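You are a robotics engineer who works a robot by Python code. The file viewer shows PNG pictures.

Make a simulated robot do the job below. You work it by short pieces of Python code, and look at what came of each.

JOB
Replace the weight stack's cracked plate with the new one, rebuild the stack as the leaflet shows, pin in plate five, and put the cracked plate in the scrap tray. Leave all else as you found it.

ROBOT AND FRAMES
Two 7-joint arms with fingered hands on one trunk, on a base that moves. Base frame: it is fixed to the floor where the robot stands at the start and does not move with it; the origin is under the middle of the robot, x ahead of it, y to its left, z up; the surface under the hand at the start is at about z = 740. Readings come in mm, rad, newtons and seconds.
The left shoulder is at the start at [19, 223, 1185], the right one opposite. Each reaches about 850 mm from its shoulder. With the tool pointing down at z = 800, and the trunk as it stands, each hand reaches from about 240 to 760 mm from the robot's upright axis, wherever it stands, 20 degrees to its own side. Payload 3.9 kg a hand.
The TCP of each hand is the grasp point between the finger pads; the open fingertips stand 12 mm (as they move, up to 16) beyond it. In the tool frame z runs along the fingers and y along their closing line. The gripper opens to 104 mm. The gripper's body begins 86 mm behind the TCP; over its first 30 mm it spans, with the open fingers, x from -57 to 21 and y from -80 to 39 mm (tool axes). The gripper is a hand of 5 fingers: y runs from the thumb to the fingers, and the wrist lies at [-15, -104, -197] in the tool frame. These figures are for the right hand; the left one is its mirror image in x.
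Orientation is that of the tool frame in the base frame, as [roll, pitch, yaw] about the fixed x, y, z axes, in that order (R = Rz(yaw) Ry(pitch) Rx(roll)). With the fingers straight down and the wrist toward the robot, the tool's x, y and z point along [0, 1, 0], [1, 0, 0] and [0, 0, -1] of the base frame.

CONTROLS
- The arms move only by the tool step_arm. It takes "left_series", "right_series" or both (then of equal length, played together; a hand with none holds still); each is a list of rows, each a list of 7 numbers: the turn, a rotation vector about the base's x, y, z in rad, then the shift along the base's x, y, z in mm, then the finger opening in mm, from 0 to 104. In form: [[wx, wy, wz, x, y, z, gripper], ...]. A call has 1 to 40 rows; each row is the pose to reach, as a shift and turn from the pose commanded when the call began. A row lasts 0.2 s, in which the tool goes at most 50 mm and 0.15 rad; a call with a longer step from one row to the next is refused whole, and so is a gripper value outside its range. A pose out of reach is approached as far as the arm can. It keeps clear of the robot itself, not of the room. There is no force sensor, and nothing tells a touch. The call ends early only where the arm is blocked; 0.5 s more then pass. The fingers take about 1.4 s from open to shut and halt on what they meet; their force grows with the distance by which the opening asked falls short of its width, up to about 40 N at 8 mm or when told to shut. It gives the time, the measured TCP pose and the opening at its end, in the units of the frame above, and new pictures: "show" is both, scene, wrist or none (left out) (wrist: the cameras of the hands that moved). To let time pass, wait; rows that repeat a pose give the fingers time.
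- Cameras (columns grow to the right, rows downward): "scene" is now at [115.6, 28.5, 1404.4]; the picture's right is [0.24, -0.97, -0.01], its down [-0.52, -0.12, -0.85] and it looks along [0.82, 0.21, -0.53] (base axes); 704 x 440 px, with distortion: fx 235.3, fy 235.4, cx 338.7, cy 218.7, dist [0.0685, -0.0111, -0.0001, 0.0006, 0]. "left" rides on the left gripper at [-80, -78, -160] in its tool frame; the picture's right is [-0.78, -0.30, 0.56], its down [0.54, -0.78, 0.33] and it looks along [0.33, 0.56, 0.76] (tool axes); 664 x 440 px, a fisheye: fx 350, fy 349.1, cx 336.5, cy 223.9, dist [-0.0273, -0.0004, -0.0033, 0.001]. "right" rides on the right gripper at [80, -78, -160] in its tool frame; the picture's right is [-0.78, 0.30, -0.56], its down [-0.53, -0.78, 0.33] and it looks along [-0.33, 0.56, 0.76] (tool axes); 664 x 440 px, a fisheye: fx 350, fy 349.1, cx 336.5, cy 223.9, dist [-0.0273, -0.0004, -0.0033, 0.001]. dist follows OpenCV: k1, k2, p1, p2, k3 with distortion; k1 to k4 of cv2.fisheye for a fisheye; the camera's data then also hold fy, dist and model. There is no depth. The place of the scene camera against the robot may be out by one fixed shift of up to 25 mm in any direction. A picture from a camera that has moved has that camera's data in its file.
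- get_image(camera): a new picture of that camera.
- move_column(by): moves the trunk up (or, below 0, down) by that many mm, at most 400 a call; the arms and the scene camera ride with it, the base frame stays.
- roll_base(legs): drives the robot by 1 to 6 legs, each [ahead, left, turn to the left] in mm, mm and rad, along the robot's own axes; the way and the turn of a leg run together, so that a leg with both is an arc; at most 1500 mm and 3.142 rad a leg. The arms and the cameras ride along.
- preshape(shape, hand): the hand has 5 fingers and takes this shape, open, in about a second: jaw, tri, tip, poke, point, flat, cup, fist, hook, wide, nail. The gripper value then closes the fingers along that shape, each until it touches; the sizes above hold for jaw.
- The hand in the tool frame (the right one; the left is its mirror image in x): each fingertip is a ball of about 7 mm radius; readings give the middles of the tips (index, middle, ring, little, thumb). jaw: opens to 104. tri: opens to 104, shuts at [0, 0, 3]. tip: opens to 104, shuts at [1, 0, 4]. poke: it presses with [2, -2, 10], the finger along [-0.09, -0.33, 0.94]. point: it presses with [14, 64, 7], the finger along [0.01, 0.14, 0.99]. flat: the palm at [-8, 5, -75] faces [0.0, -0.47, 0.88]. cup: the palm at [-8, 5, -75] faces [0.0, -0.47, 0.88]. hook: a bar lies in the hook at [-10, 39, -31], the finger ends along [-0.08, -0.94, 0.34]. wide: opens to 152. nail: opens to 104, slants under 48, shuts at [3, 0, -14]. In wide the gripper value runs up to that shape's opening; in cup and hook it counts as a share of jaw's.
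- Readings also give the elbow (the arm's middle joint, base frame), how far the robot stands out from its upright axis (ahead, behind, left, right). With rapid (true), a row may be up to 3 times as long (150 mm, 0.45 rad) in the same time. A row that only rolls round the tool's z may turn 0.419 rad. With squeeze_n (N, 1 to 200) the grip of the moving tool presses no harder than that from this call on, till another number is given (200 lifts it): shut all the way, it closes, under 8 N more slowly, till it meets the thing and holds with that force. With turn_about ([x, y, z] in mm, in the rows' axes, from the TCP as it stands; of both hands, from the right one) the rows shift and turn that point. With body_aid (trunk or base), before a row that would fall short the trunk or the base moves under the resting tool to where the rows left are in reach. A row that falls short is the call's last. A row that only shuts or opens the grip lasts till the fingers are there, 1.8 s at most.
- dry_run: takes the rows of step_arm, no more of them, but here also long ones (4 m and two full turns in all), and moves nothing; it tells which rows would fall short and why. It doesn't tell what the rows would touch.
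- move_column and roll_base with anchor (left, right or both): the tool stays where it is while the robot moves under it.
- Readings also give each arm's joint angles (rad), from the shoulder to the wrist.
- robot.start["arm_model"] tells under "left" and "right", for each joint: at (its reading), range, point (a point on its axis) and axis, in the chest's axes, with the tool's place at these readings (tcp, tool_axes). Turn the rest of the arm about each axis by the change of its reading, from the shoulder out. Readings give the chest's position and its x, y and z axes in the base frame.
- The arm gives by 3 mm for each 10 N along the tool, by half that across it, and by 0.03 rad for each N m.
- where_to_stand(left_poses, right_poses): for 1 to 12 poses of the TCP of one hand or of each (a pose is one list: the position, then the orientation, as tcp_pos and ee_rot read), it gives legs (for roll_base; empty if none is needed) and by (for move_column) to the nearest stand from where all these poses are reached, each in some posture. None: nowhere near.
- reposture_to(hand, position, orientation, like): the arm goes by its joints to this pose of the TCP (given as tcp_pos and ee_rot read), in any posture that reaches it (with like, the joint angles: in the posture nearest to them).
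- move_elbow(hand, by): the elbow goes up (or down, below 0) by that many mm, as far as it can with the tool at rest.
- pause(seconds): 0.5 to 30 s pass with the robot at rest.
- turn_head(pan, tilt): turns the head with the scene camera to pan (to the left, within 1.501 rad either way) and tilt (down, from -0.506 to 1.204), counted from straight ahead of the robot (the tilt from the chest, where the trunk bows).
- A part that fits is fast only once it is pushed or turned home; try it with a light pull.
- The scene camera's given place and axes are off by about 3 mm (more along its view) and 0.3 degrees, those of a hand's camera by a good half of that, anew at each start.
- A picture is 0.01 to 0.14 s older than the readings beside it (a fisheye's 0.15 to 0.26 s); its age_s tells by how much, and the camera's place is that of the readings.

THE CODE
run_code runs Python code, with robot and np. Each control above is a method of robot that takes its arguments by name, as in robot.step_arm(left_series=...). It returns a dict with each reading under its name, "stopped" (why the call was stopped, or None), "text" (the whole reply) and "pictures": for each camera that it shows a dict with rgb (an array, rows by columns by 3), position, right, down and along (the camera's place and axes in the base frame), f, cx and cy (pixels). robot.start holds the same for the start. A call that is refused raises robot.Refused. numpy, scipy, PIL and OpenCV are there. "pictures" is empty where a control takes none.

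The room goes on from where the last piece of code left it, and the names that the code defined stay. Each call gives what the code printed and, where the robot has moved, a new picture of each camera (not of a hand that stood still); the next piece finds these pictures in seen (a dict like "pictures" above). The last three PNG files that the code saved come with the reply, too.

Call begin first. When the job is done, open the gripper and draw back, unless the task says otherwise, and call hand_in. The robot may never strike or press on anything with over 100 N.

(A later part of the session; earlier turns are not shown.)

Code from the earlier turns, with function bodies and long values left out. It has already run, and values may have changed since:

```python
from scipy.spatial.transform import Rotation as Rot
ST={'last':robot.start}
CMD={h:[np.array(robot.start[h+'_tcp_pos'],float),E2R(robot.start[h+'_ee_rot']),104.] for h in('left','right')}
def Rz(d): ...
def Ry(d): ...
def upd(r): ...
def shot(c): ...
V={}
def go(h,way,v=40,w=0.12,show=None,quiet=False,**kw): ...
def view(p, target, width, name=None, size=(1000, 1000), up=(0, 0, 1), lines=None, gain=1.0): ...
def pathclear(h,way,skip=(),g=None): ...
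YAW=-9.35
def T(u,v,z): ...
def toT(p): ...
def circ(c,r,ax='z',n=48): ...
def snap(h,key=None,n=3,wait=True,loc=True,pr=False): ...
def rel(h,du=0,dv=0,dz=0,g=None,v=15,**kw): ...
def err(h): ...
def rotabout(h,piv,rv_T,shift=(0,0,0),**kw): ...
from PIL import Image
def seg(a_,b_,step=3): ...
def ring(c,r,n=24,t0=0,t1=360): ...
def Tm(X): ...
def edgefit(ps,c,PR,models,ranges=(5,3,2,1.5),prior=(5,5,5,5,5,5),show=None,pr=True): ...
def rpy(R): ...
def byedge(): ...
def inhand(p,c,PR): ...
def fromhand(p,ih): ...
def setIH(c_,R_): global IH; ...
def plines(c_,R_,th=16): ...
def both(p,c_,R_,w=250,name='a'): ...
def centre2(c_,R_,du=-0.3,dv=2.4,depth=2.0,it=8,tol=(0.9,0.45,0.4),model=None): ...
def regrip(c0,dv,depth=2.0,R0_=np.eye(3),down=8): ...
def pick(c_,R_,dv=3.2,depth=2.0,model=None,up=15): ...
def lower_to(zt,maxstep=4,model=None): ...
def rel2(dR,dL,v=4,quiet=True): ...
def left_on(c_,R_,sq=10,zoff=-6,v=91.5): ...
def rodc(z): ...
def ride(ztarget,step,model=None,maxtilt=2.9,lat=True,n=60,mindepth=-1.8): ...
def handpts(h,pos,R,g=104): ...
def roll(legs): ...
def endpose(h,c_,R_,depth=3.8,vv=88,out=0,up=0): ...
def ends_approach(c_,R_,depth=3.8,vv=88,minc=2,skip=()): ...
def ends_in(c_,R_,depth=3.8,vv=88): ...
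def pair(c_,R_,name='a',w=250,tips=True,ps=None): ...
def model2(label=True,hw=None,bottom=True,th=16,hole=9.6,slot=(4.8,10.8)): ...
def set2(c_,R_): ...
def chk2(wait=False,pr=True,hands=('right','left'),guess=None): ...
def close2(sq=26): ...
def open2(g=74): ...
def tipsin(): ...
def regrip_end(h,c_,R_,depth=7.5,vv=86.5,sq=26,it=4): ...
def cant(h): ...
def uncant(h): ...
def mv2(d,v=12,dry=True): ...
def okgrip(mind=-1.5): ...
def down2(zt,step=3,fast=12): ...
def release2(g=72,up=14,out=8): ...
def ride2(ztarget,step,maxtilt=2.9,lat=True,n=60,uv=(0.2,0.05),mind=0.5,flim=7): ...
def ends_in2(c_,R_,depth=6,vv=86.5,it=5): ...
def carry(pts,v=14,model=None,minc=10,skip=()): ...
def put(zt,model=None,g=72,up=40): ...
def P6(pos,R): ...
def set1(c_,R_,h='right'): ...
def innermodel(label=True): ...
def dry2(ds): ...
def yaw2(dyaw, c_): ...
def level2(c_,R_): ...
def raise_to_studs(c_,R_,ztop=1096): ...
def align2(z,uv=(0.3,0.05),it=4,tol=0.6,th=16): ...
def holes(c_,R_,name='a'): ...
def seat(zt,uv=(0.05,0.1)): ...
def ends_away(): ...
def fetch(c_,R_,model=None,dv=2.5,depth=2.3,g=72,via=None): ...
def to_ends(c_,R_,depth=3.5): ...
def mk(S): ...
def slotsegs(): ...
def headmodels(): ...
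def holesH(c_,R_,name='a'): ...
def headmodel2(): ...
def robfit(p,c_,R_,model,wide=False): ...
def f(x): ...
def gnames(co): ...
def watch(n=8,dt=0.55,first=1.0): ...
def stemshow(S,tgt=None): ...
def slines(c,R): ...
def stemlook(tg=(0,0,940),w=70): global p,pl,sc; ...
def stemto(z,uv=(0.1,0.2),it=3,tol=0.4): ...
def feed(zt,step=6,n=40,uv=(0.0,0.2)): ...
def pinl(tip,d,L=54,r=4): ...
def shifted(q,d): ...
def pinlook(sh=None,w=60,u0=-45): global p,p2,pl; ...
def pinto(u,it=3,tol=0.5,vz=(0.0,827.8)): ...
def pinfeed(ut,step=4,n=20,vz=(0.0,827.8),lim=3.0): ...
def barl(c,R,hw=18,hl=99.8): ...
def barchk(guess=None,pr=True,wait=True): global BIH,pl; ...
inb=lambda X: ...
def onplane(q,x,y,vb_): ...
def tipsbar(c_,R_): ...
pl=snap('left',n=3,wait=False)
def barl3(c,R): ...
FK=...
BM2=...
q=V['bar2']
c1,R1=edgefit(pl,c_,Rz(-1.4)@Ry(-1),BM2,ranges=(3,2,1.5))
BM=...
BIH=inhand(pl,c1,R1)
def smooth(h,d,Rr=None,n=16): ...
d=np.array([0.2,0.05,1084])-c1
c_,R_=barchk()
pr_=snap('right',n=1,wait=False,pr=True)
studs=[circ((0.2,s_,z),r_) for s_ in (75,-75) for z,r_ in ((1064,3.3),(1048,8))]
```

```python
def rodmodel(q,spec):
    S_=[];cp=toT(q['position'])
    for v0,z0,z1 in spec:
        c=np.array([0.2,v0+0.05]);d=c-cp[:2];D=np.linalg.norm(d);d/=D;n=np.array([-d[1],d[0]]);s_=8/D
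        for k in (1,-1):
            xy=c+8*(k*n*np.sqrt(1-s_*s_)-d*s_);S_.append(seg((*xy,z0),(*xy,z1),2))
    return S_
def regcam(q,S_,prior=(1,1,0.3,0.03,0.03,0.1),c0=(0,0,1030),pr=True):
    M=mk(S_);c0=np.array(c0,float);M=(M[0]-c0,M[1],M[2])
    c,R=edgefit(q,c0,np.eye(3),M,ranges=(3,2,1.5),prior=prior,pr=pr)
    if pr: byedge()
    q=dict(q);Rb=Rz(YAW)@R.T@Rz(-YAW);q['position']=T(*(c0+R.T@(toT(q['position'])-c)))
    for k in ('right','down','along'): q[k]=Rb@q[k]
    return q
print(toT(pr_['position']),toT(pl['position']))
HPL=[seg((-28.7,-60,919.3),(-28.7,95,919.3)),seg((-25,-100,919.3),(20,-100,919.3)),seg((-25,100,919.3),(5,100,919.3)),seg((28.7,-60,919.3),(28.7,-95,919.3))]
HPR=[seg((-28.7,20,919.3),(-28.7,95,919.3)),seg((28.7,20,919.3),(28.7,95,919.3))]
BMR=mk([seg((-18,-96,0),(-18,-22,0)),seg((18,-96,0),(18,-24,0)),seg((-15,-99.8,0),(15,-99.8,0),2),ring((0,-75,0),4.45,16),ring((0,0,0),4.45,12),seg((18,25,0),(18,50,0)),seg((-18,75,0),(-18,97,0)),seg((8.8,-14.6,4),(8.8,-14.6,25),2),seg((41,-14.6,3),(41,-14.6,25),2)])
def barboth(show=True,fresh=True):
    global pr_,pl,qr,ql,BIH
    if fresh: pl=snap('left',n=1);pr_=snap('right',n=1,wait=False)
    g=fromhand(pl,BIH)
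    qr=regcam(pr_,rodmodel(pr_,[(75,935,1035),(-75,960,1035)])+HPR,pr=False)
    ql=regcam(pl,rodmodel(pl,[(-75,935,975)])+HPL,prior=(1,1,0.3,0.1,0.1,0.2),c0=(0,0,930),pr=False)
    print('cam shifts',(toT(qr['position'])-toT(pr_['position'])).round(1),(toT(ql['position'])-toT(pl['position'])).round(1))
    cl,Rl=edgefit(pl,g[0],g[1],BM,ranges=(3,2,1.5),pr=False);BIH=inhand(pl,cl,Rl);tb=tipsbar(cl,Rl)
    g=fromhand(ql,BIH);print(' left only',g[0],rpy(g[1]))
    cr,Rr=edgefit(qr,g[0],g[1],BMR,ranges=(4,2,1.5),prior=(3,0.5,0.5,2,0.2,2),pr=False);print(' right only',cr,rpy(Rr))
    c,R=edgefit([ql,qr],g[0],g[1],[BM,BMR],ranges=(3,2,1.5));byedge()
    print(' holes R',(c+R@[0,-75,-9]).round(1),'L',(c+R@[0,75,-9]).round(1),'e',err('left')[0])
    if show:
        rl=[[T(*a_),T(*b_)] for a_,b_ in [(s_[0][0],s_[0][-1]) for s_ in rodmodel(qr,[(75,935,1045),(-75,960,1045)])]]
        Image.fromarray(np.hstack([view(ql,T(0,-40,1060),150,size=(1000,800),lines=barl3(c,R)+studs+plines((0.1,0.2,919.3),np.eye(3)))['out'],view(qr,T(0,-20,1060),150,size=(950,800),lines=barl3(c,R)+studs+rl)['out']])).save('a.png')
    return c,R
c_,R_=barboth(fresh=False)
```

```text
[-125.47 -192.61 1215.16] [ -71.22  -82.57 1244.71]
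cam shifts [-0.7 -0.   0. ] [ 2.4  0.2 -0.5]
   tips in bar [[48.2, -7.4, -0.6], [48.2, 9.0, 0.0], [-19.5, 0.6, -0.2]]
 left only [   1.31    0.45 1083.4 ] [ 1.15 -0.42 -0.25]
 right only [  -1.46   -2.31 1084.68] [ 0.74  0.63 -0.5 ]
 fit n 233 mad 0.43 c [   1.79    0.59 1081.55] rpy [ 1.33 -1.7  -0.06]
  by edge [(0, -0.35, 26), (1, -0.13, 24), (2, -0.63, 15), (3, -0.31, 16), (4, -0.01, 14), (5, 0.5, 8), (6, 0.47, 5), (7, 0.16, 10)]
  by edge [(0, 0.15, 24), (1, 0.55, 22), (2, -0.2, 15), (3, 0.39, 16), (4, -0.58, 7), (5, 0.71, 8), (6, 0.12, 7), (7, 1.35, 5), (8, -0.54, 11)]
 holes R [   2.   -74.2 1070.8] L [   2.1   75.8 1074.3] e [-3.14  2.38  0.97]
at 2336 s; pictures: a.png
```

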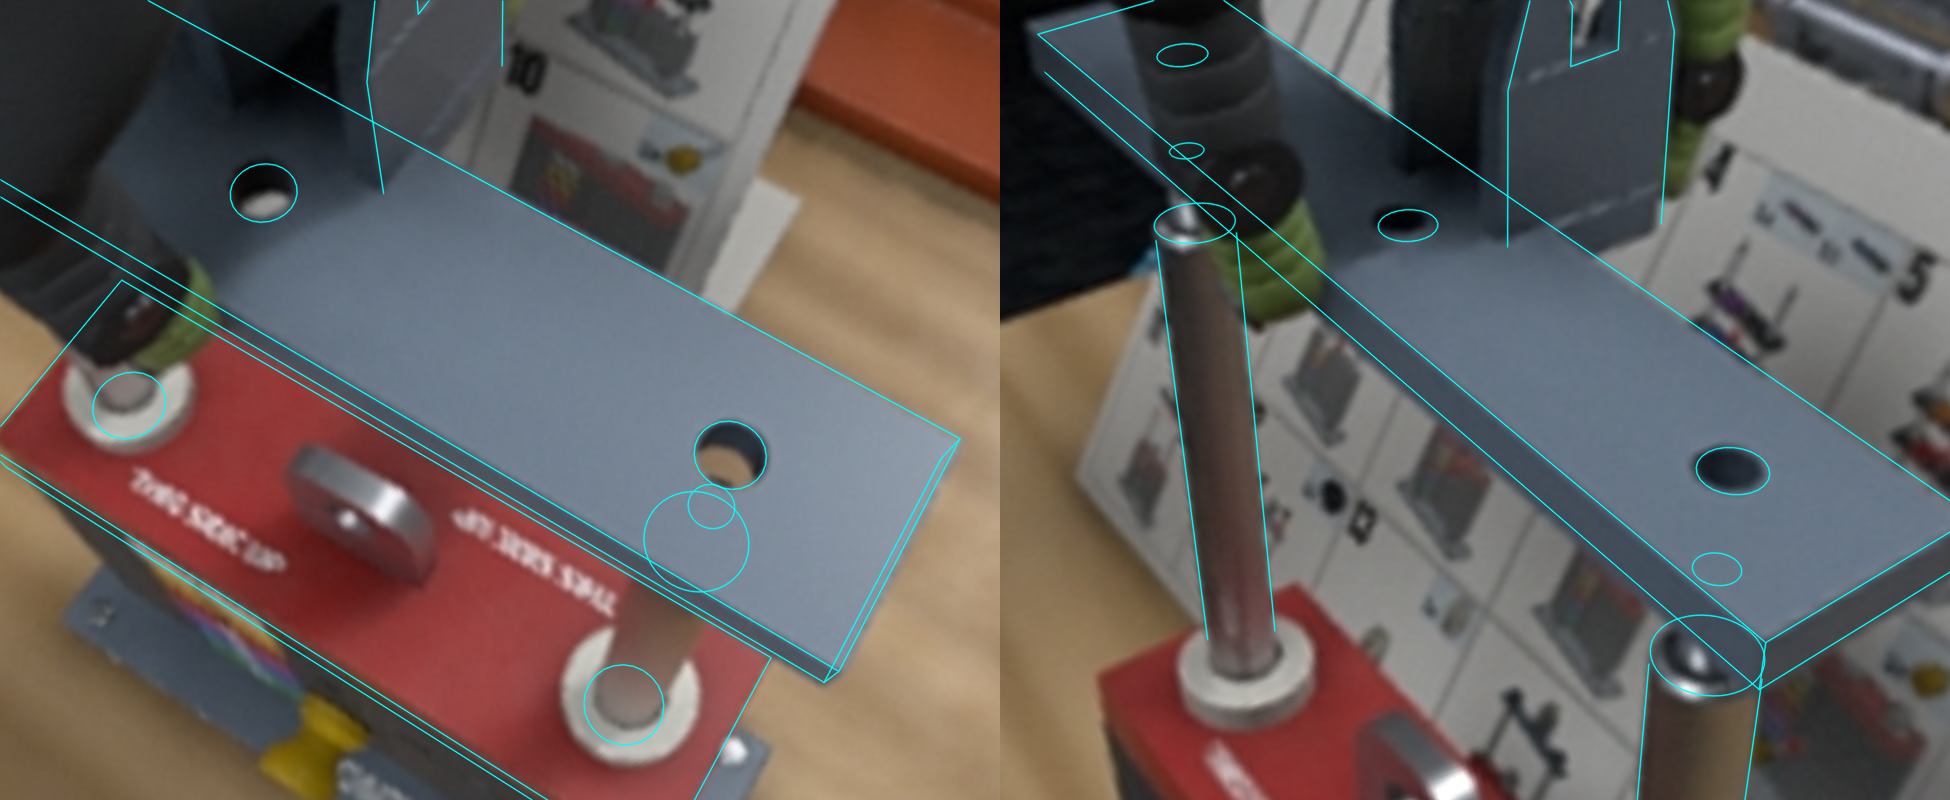

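```python
def barview(c,R):
    global pr_
    pr_=snap('right',n=1,wait=False);qr=regcam(pr_,rodmodel(pr_,[(75,935,1035),(-75,960,1035)])+HPR,pr=False)
    hb=[list(Tm(c+np.r_[ring((0,s_,z),4.45)[0],ring((0,s_,z),4.45)[0][:1]]@R.T)) for s_ in (-75,75) for z in (0,-9)]
    st=[circ((0.2,s_,z),r_) for s_ in (75,-75) for z,r_ in ((1064,3.3),(1048,8))]
    a=view(pl,T(0,-75,1066),36,size=(640,640));a2=view(pl,T(0,-75,1066),36,size=(640,640),lines=hb+st)
    b=view(qr,T(0,-75,1064),60,size=(640,640),lines=barl3(c,R)+st);b2=view(qr,T(0,75,1064),60,size=(640,640),lines=barl3(c,R)+st)
    sc=shot('scene');d=view(sc,T(0,0,1064),230,size=(1280,640))
    Image.fromarray(np.vstack([np.hstack([a['out'],a2['out'],b['out']]),np.hstack([d['out'],b2['out']])])).save('a.png')
rel('left',0,0,-7.5,v=2.5,quiet=True)
c_,R_=barchk();tb=tipsbar(c_,R_);barview(c_,R_)
```

```text
bar [  -0.4    0.3 1075.8] [ 0.59  0.14 -0.56] tcp in bar [11.2 -0.4  2.6] sc 0.84 nf 17 e [-2.   2.8 -0.7] [[-7.3, 37.0, 4.4], [7.0, 36.5, 3.6], [2.1, -30.5, 2.5]]
   tips in bar [[48.5, -6.6, -0.6], [47.5, 7.7, -0.0], [-19.3, 0.7, -0.9]]
at 2337 s; pictures: scene, left, a.png
```

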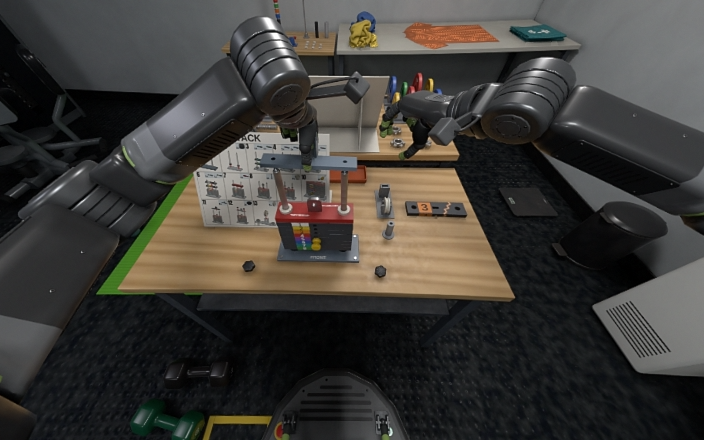

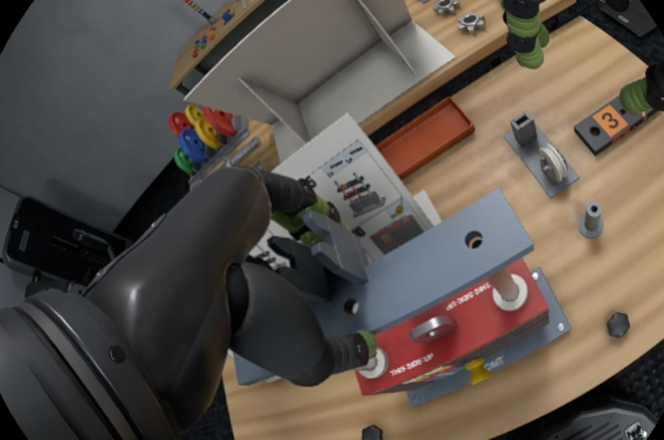

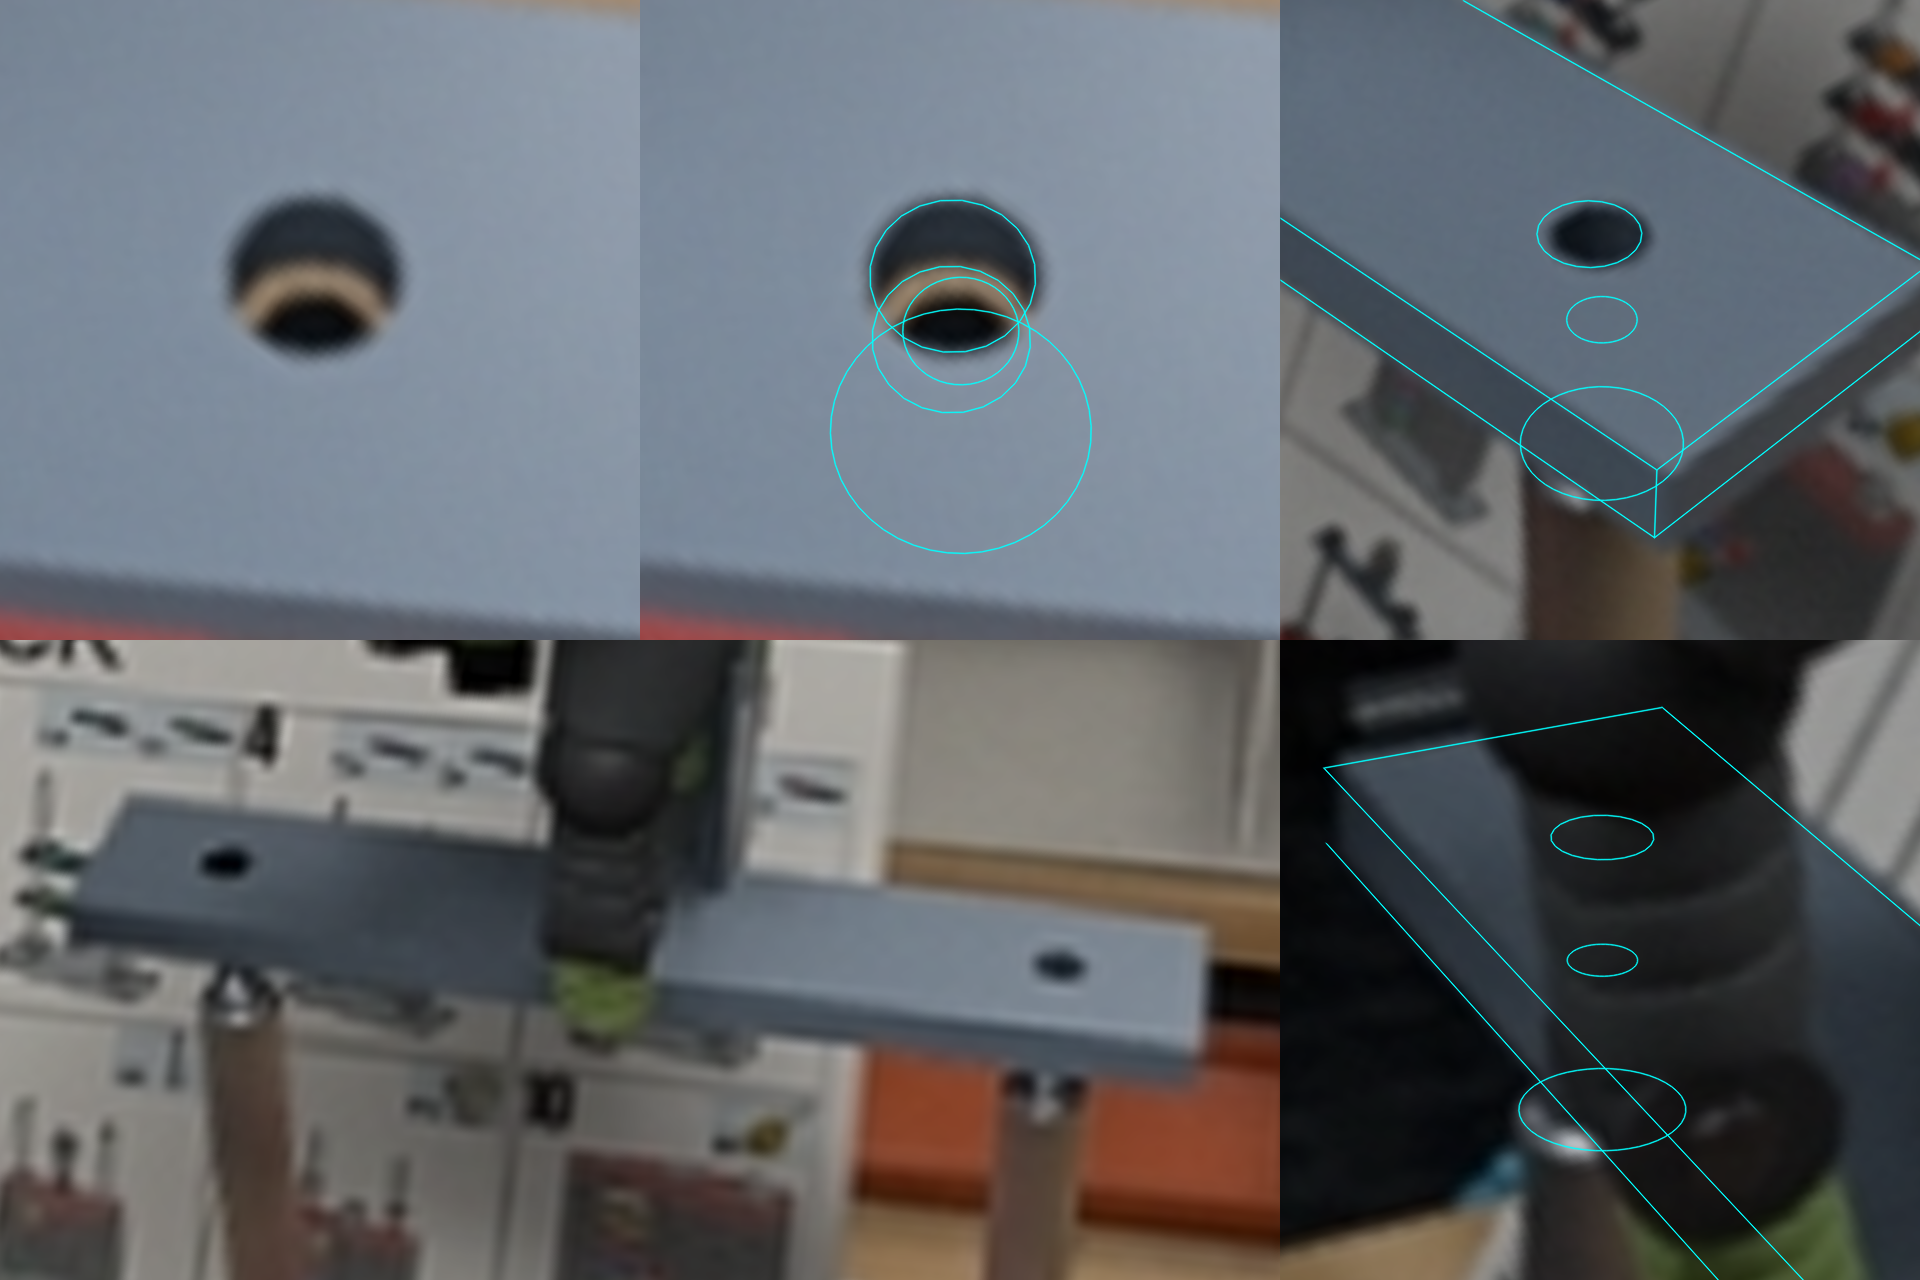

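```python
rotabout('left',(0.2,-75,1070),[0,0,0.7],shift=(0,0,-2.0),v=1,quiet=True)
rel('left',0,0,-4,v=1.5,quiet=True)
c_,R_=barchk();tb=tipsbar(c_,R_);barview(c_,R_)
```

```text
bar [  -3.3   -1.  1072. ] [ 2.49 -0.04  2.13] tcp in bar [11.2 -0.1  2.8] sc 0.8 nf 18 e [-3.6  2.3  1.7] [[-6.9, 35.8, 3.9], [8.6, 37.0, 3.8], [-0.3, -32.9, 2.5]]
   tips in bar [[47.1, -7.1, 0.1], [48.3, 8.4, -0.4], [-21.6, -0.5, -0.5]]
at 2340 s; pictures: scene, left, a.png
```

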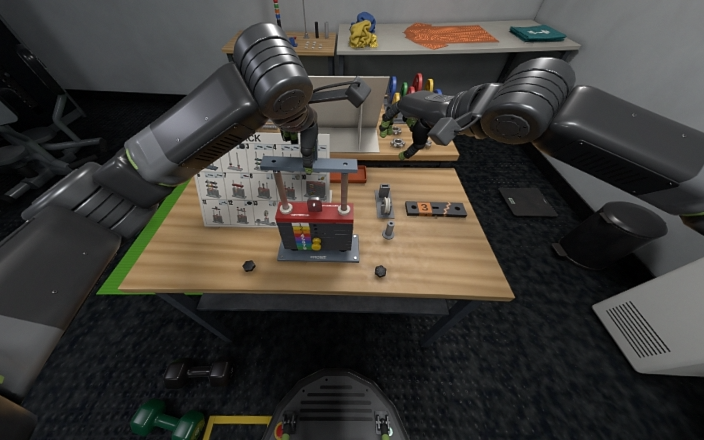

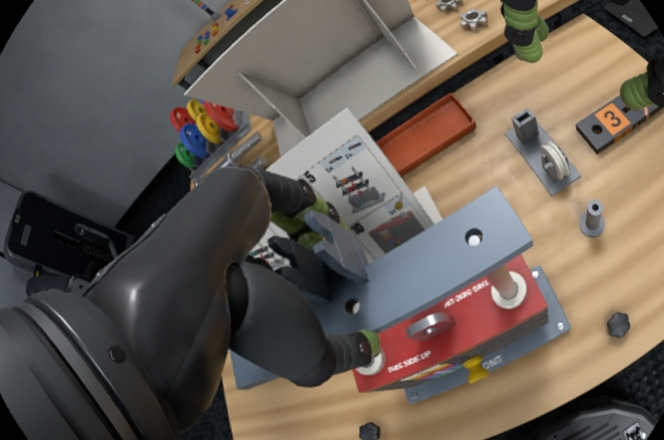

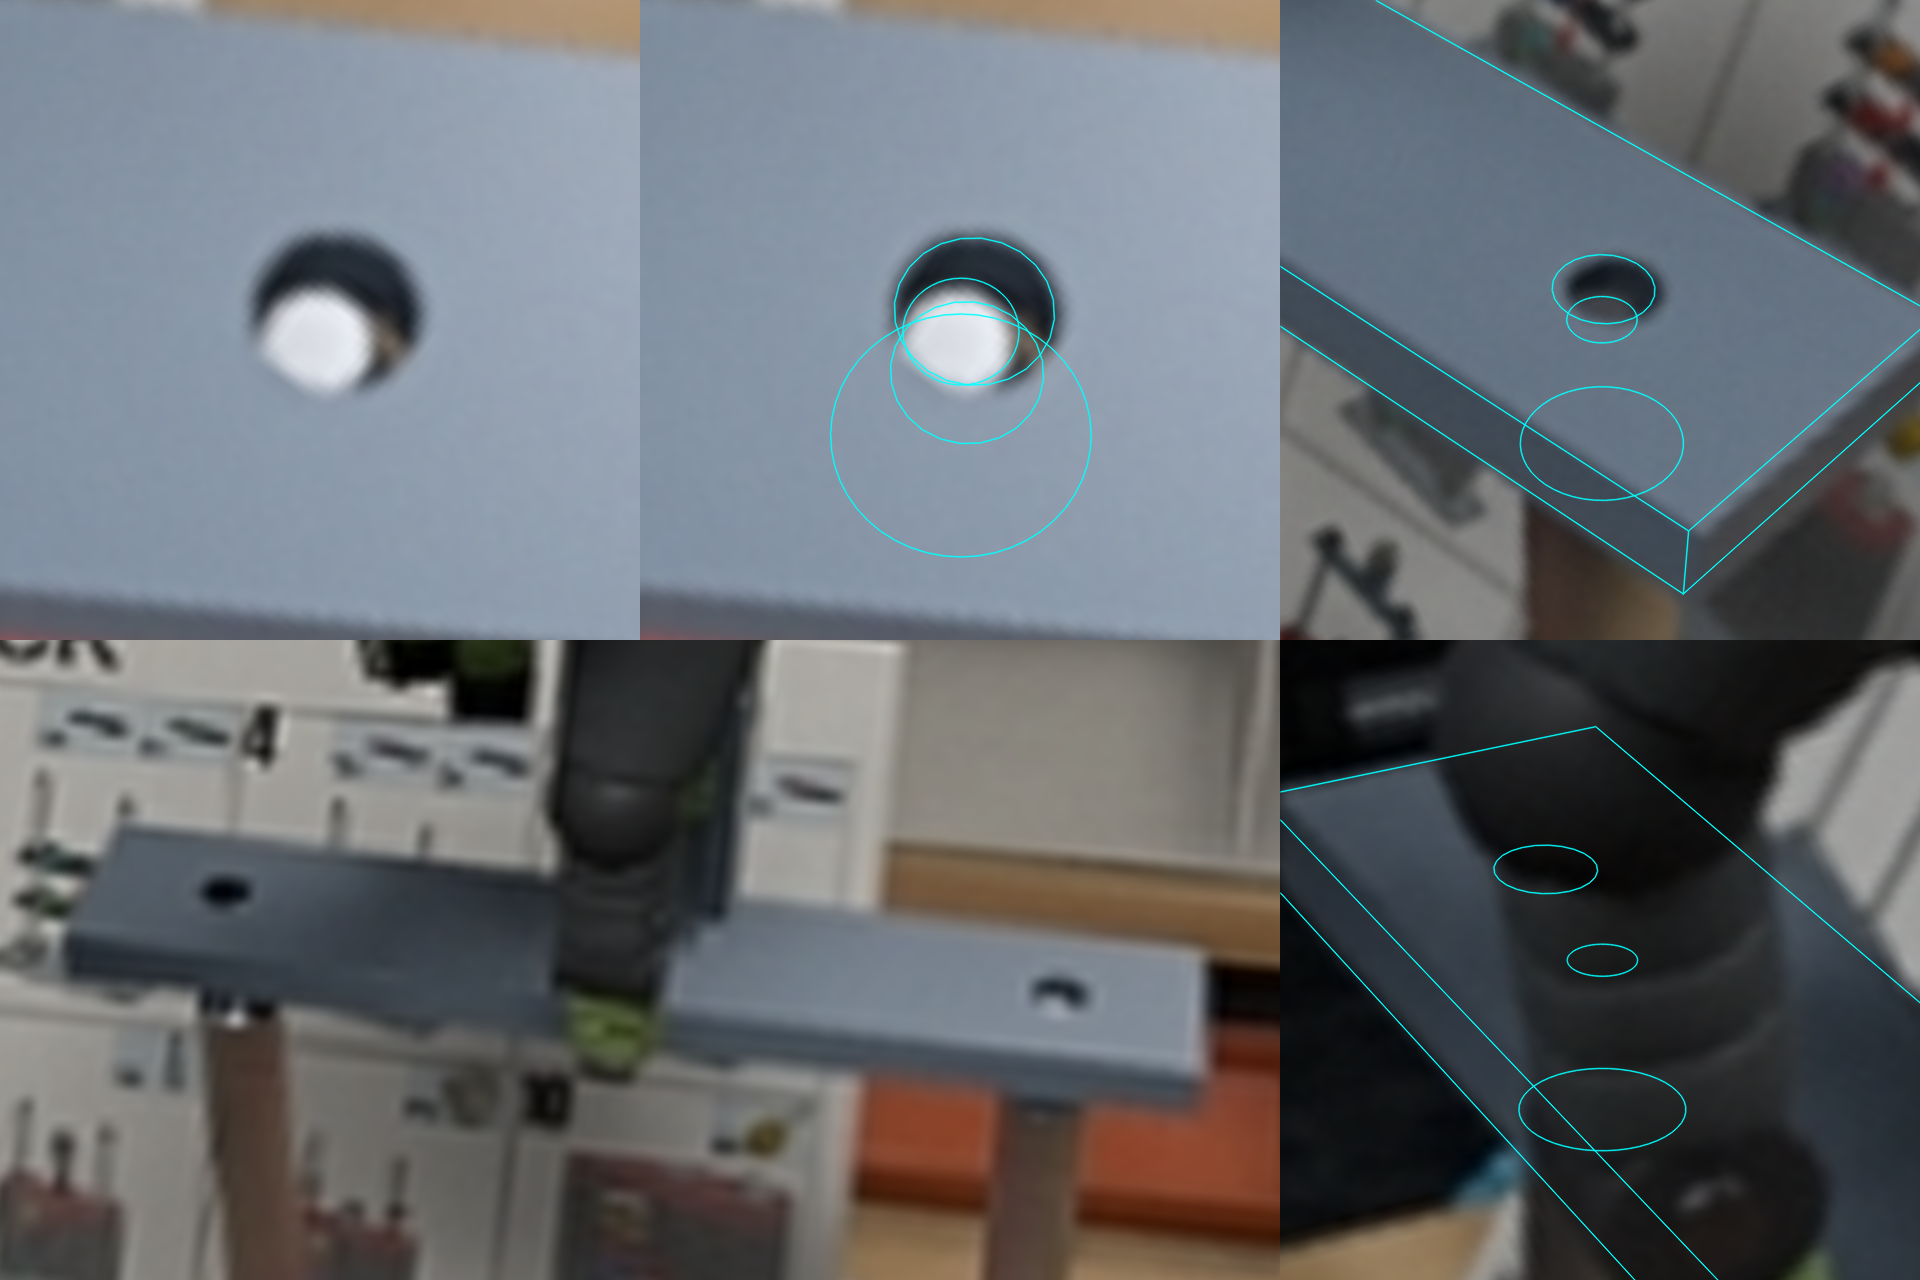

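```python
for i in range(5):
    rotabout('left',(0.2,-75,1070),[0,0,-0.6],shift=(0.15,0.1,0),v=1,quiet=True)
    c_,R_=barchk();r_=rpy(R_);print('  left hole',(c_+R_@[0,75,0]).round(1),'right',(c_+R_@[0,-75,0]).round(1))
    if (c_+R_@[0,75,0])[2]<1072.5 or r_[2]<-0.6: break
tb=tipsbar(c_,R_);barview(c_,R_)
```

```text
bar [  -1.2   -0.  1069.5] [ 3.18 -0.36  1.25] tcp in bar [11.1 -0.   2.9] sc 0.8 nf 19 e [-3.8  1.9  1.6] [[-6.9, 35.8, 3.9], [8.6, 37.0, 3.8], [-0.3, -32.9, 2.5]]
  left hole [  -2.9   74.8 1073.7] right [   0.4  -74.9 1065.4]
bar [  -0.3   -1.1 1070.4] [ 2.85 -0.41  0.44] tcp in bar [11.3  0.2  2.9] sc 0.85 nf 18 e [-1.8  2.7 -0. ] [[-6.9, 35.8, 3.9], [8.0, 37.3, 4.5], [-0.3, -32.9, 2.5]]
  left hole [  -0.9   73.9 1074.1] right [   0.3  -76.  1066.7]
bar [  -0.8   -1.3 1069.5] [ 2.21 -0.55  0.41] tcp in bar [11.4  0.1  2.7] sc 0.83 nf 19 e [-3.5  2.1 -1.1] [[-6.9, 35.8, 3.9], [8.0, 37.3, 4.5], [-0.3, -32.9, 2.5]]
  left hole [  -1.4   73.7 1072.3] right [  -0.3  -76.2 1066.6]
   tips in bar [[47.3, -6.7, -0.2], [48.7, 8.2, -1.3], [-21.5, -0.5, -0.5]]
at 2343 s; pictures: scene, a.png
```

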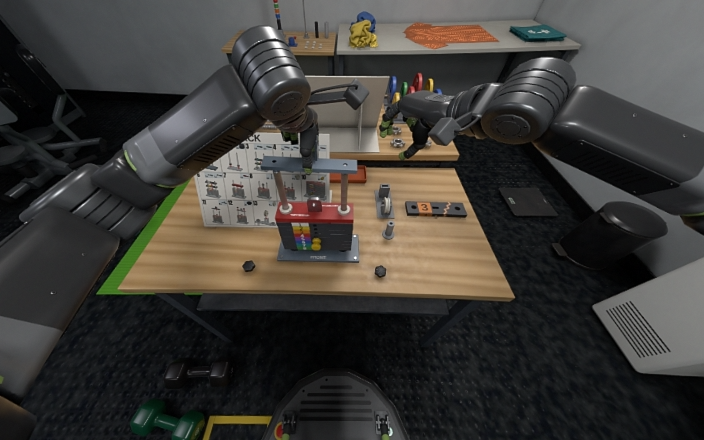

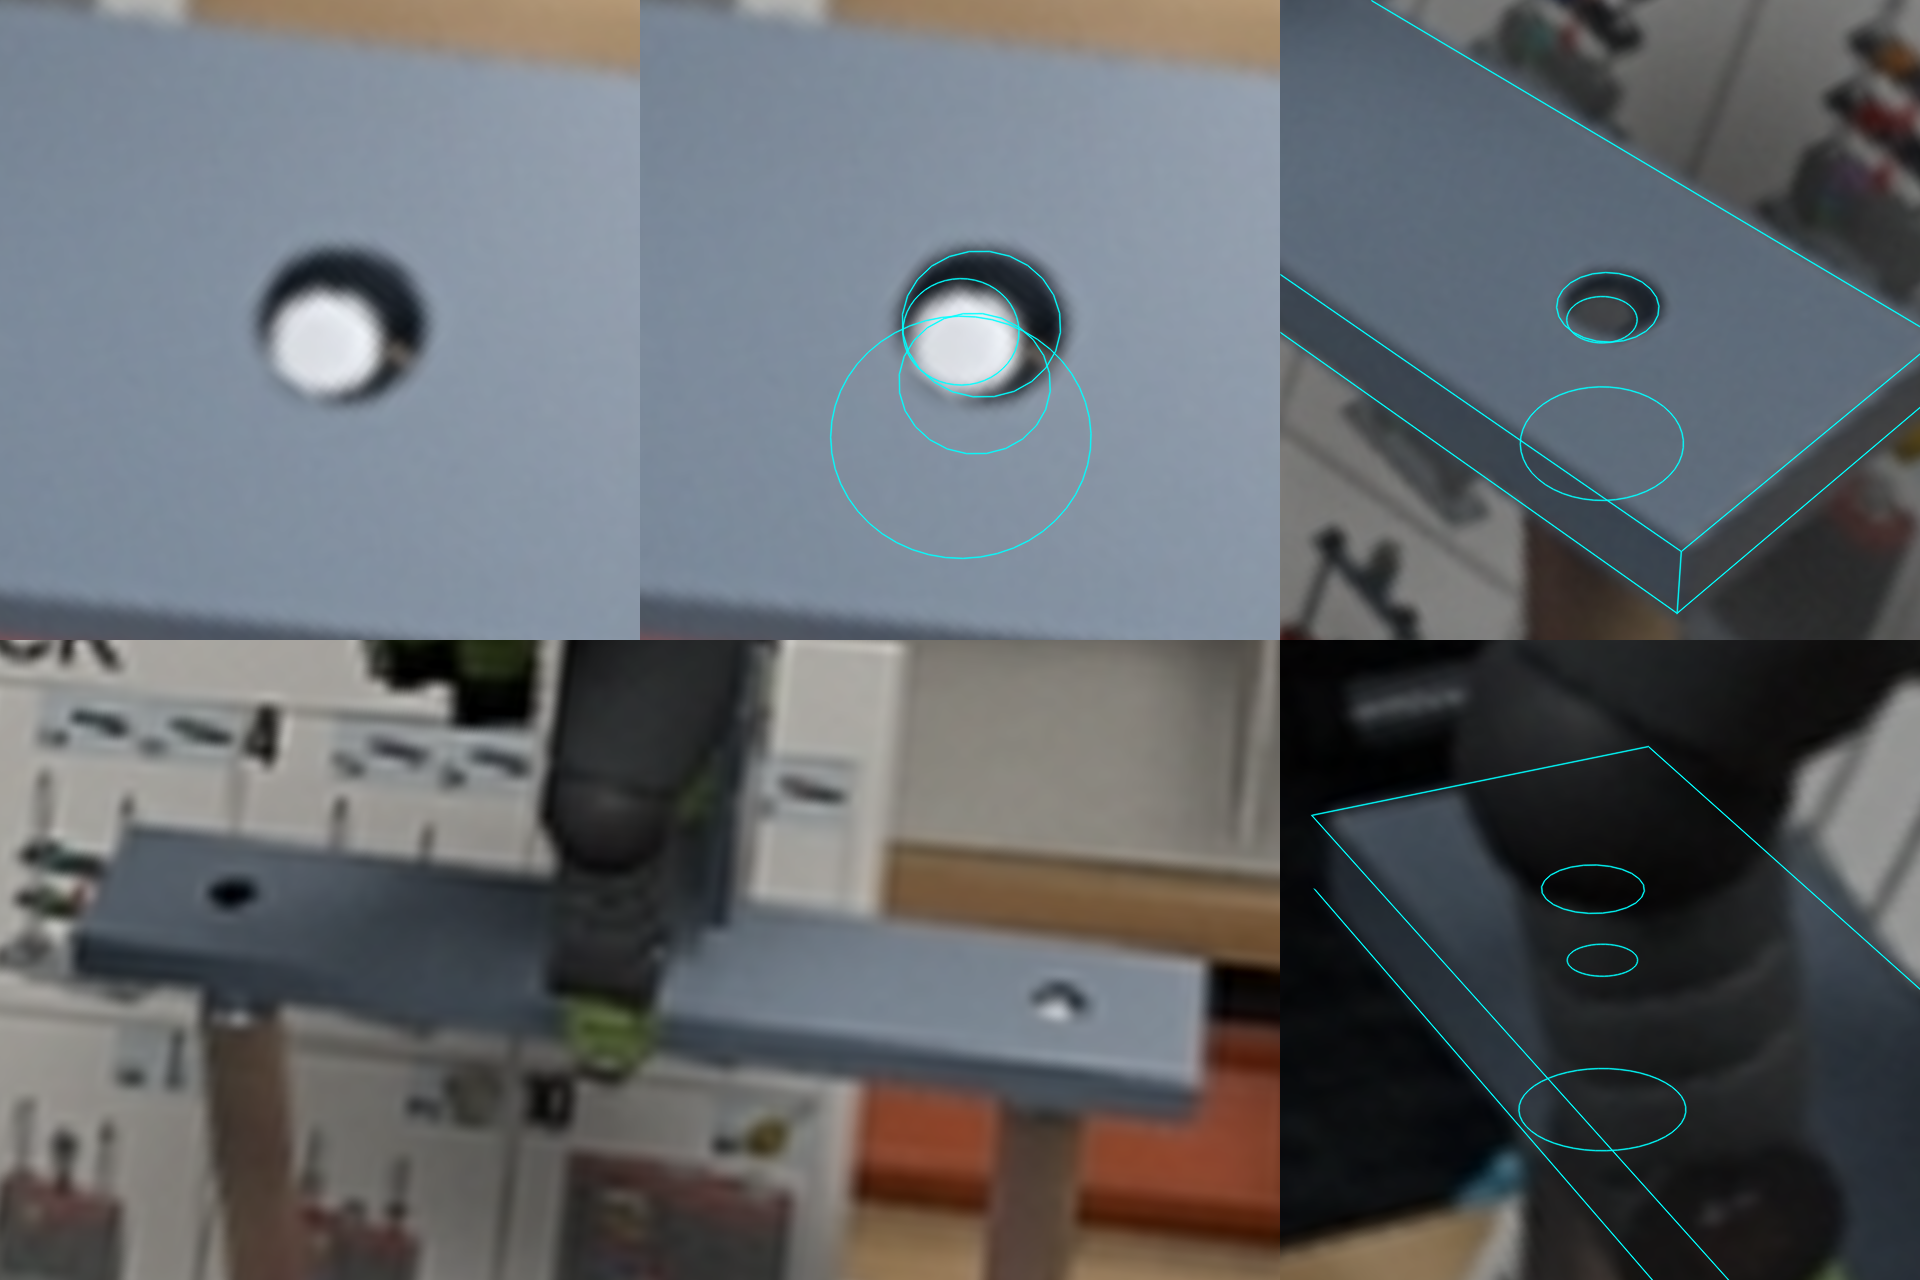

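```python
rotabout('left',(0.2,-75,1066),[-1.5,0,0],shift=(0,0.7,-0.5),v=1,w=0.01,quiet=True)
c_,R_=barchk();print('  left hole',(c_+R_@[0,75,0]).round(1),'right',(c_+R_@[0,-75,0]).round(1))
tb=tipsbar(c_,R_);barview(c_,R_)
```

```text
bar [  -1.    -0.9 1067.6] [-0.08 -0.01  0.1 ] tcp in bar [11.4  0.2  2.7] sc 0.77 nf 14 e [-3.6  1.9 -0.6] [[-6.9, 35.8, 3.9], [8.0, 37.3, 4.5], [-0.3, -32.9, 2.5]]
  left hole [  -1.1   74.1 1067.4] right [  -0.9  -75.9 1067.7]
   tips in bar [[47.3, -6.6, -0.0], [48.7, 8.3, -0.9], [-21.5, -0.3, -0.6]]
at 2344 s; pictures: scene, a.png
```

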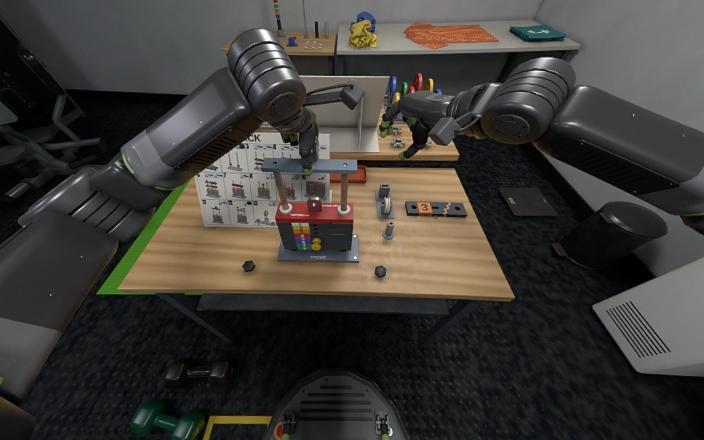

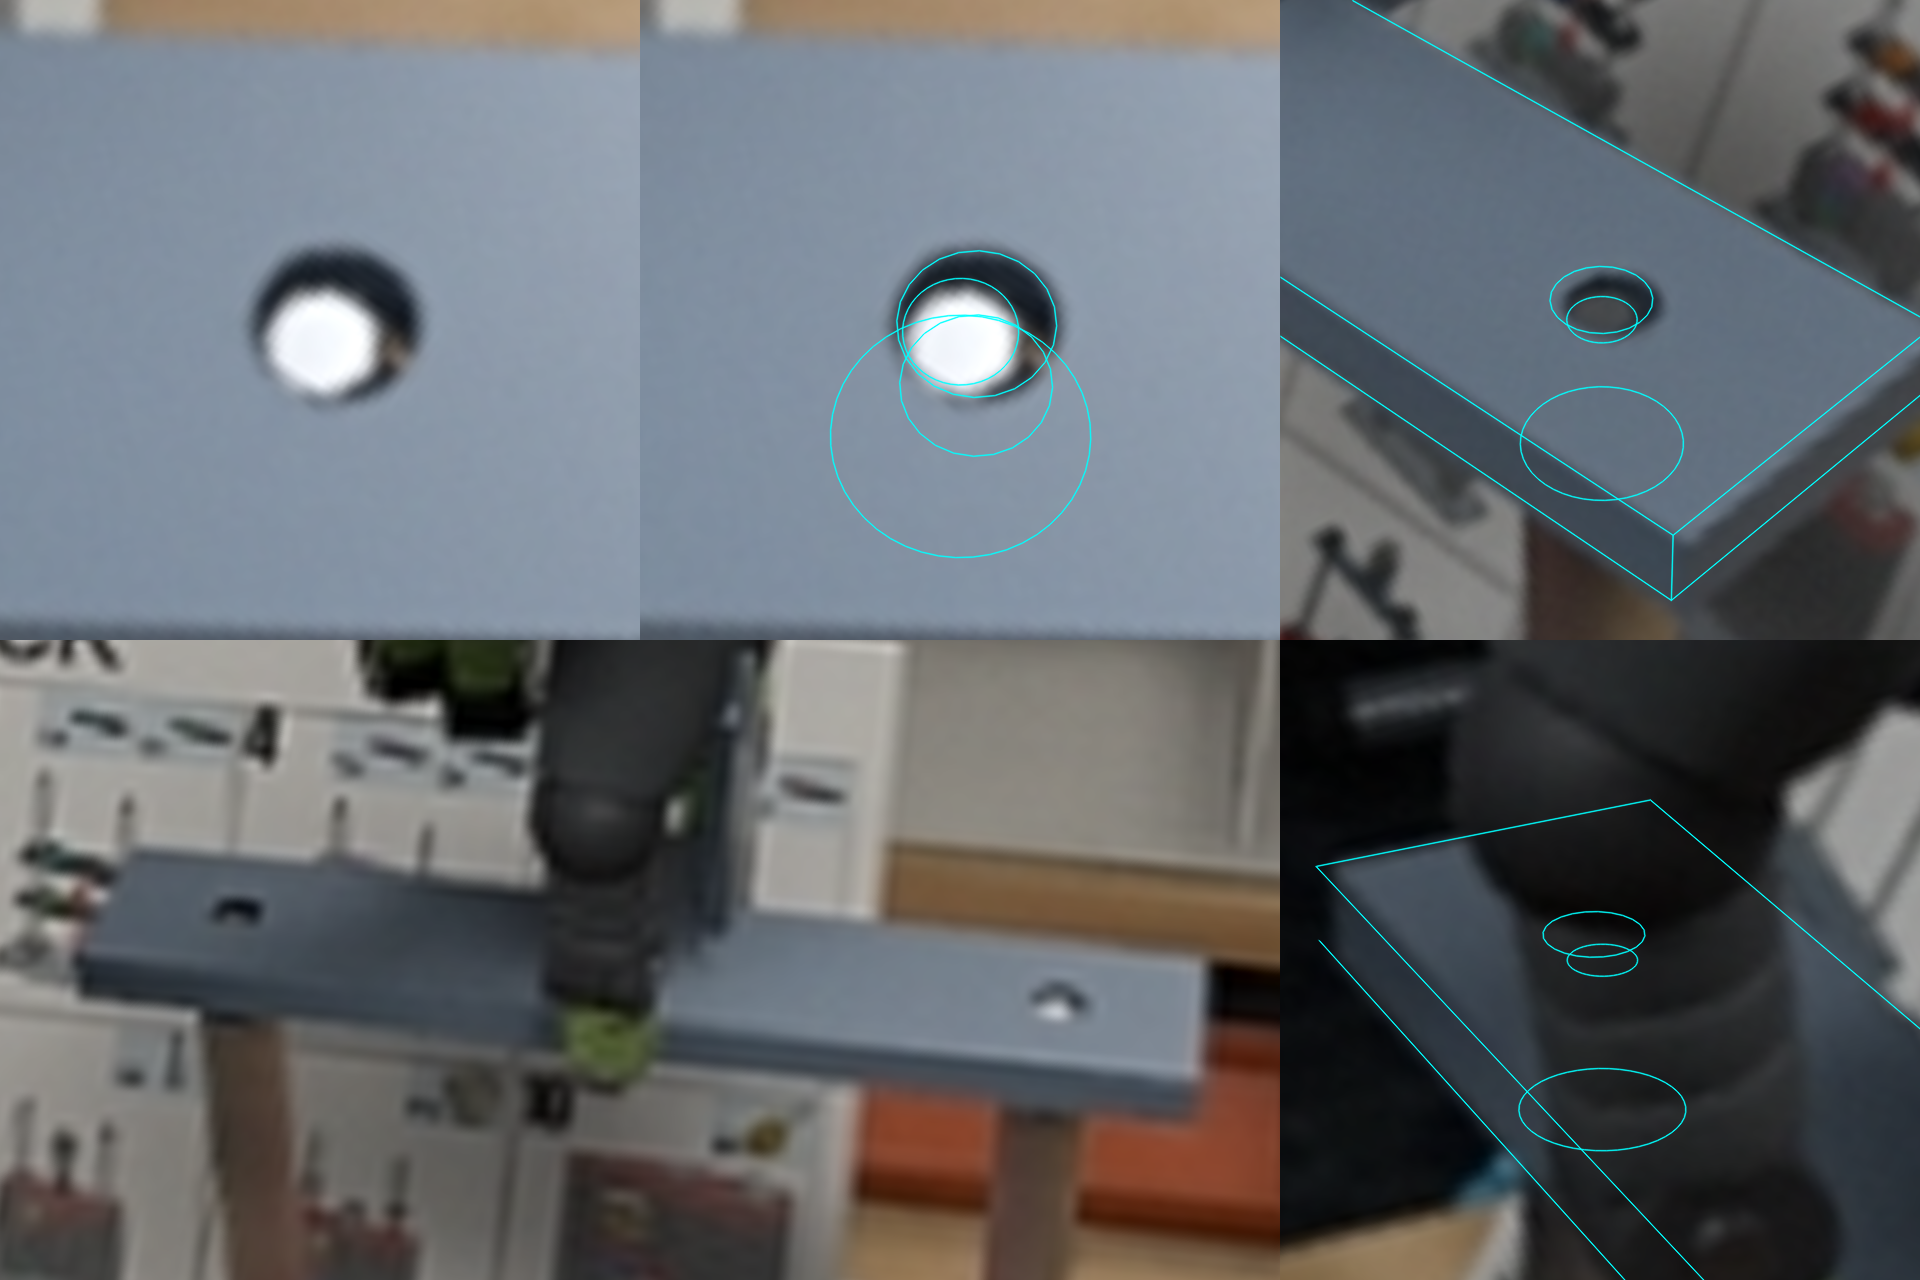

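```python
for i in range(5):
    rel('left',0,0.15,-3,v=1.5,quiet=True);c_,R_=barchk()
    if c_[2]<1058.0 or err('left')[0][2]>3: break
rel('left',0,0,-1.5,v=1.5,quiet=True);c_,R_=barchk()
if c_[2]<1059.5:
    upd(robot.step_arm(left_series=[[0.]*7],squeeze_n=5));upd(robot.pause(seconds=0.5))
    go('left',[(None,None,84)],quiet=True);c_,R_=barchk()
barview(c_,R_)
```

```text
bar [  -1.    -0.6 1065.7] [-0.02  0.14 -0.14] tcp in bar [11.5  0.2  2.9] sc 0.78 nf 14 e [-3.4  1.1  1.1] [[-6.9, 35.8, 3.9], [7.9, 36.2, 3.4], [-0.3, -32.9, 2.5]]
bar [  -0.4   -0.5 1062.6] [ 0.27 -0.32 -0.16] tcp in bar [11.7  0.2  3.3] sc 0.73 nf 0 e [-2.5  0.2  1.1] [[-6.9, 35.8, 3.9], [7.9, 36.2, 3.4], [-0.3, -32.9, 2.5]]
bar [  -1.    -0.6 1059.5] [-0.45 -0.11 -0.06] tcp in bar [11.9  0.2  3.5] sc 0.74 nf 14 e [-2.2  1.4  1.5] [[-6.9, 35.8, 3.9], [7.9, 36.2, 3.4], [-0.3, -32.9, 2.5]]
bar [  -0.2   -0.7 1059.7] [-0.81 -0.01 -0.21] tcp in bar [11.8  0.1  3.1] sc 0.79 nf 0 e [-2.3  1.1  4. ] [[-6.9, 35.8, 3.9], [7.9, 36.2, 3.4], [-0.3, -32.9, 2.5]]
bar [  -1.2    0.  1059.5] [-0.7   0.18 -0.21] tcp in bar [11.8  0.1  2.9] sc 0.74 nf 0 e [-2.7  0.8  3.8] [[-6.9, 35.8, 3.9], [9.5, 36.3, 3.6], [-0.3, -32.9, 2.5]]
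bar [  -0.2   -0.1 1058.9] [-0.66  0.35 -0.09] tcp in bar [11.9  0.7 -2.5] sc 0.71 nf 0 e [-1.8  1.3  0.5] [[-9.2, 48.9, 3.9], [9.2, 49.1, 4.2], [0.3, -50.2, 2.3]]
at 2354 s; pictures: scene, left, a.png
```

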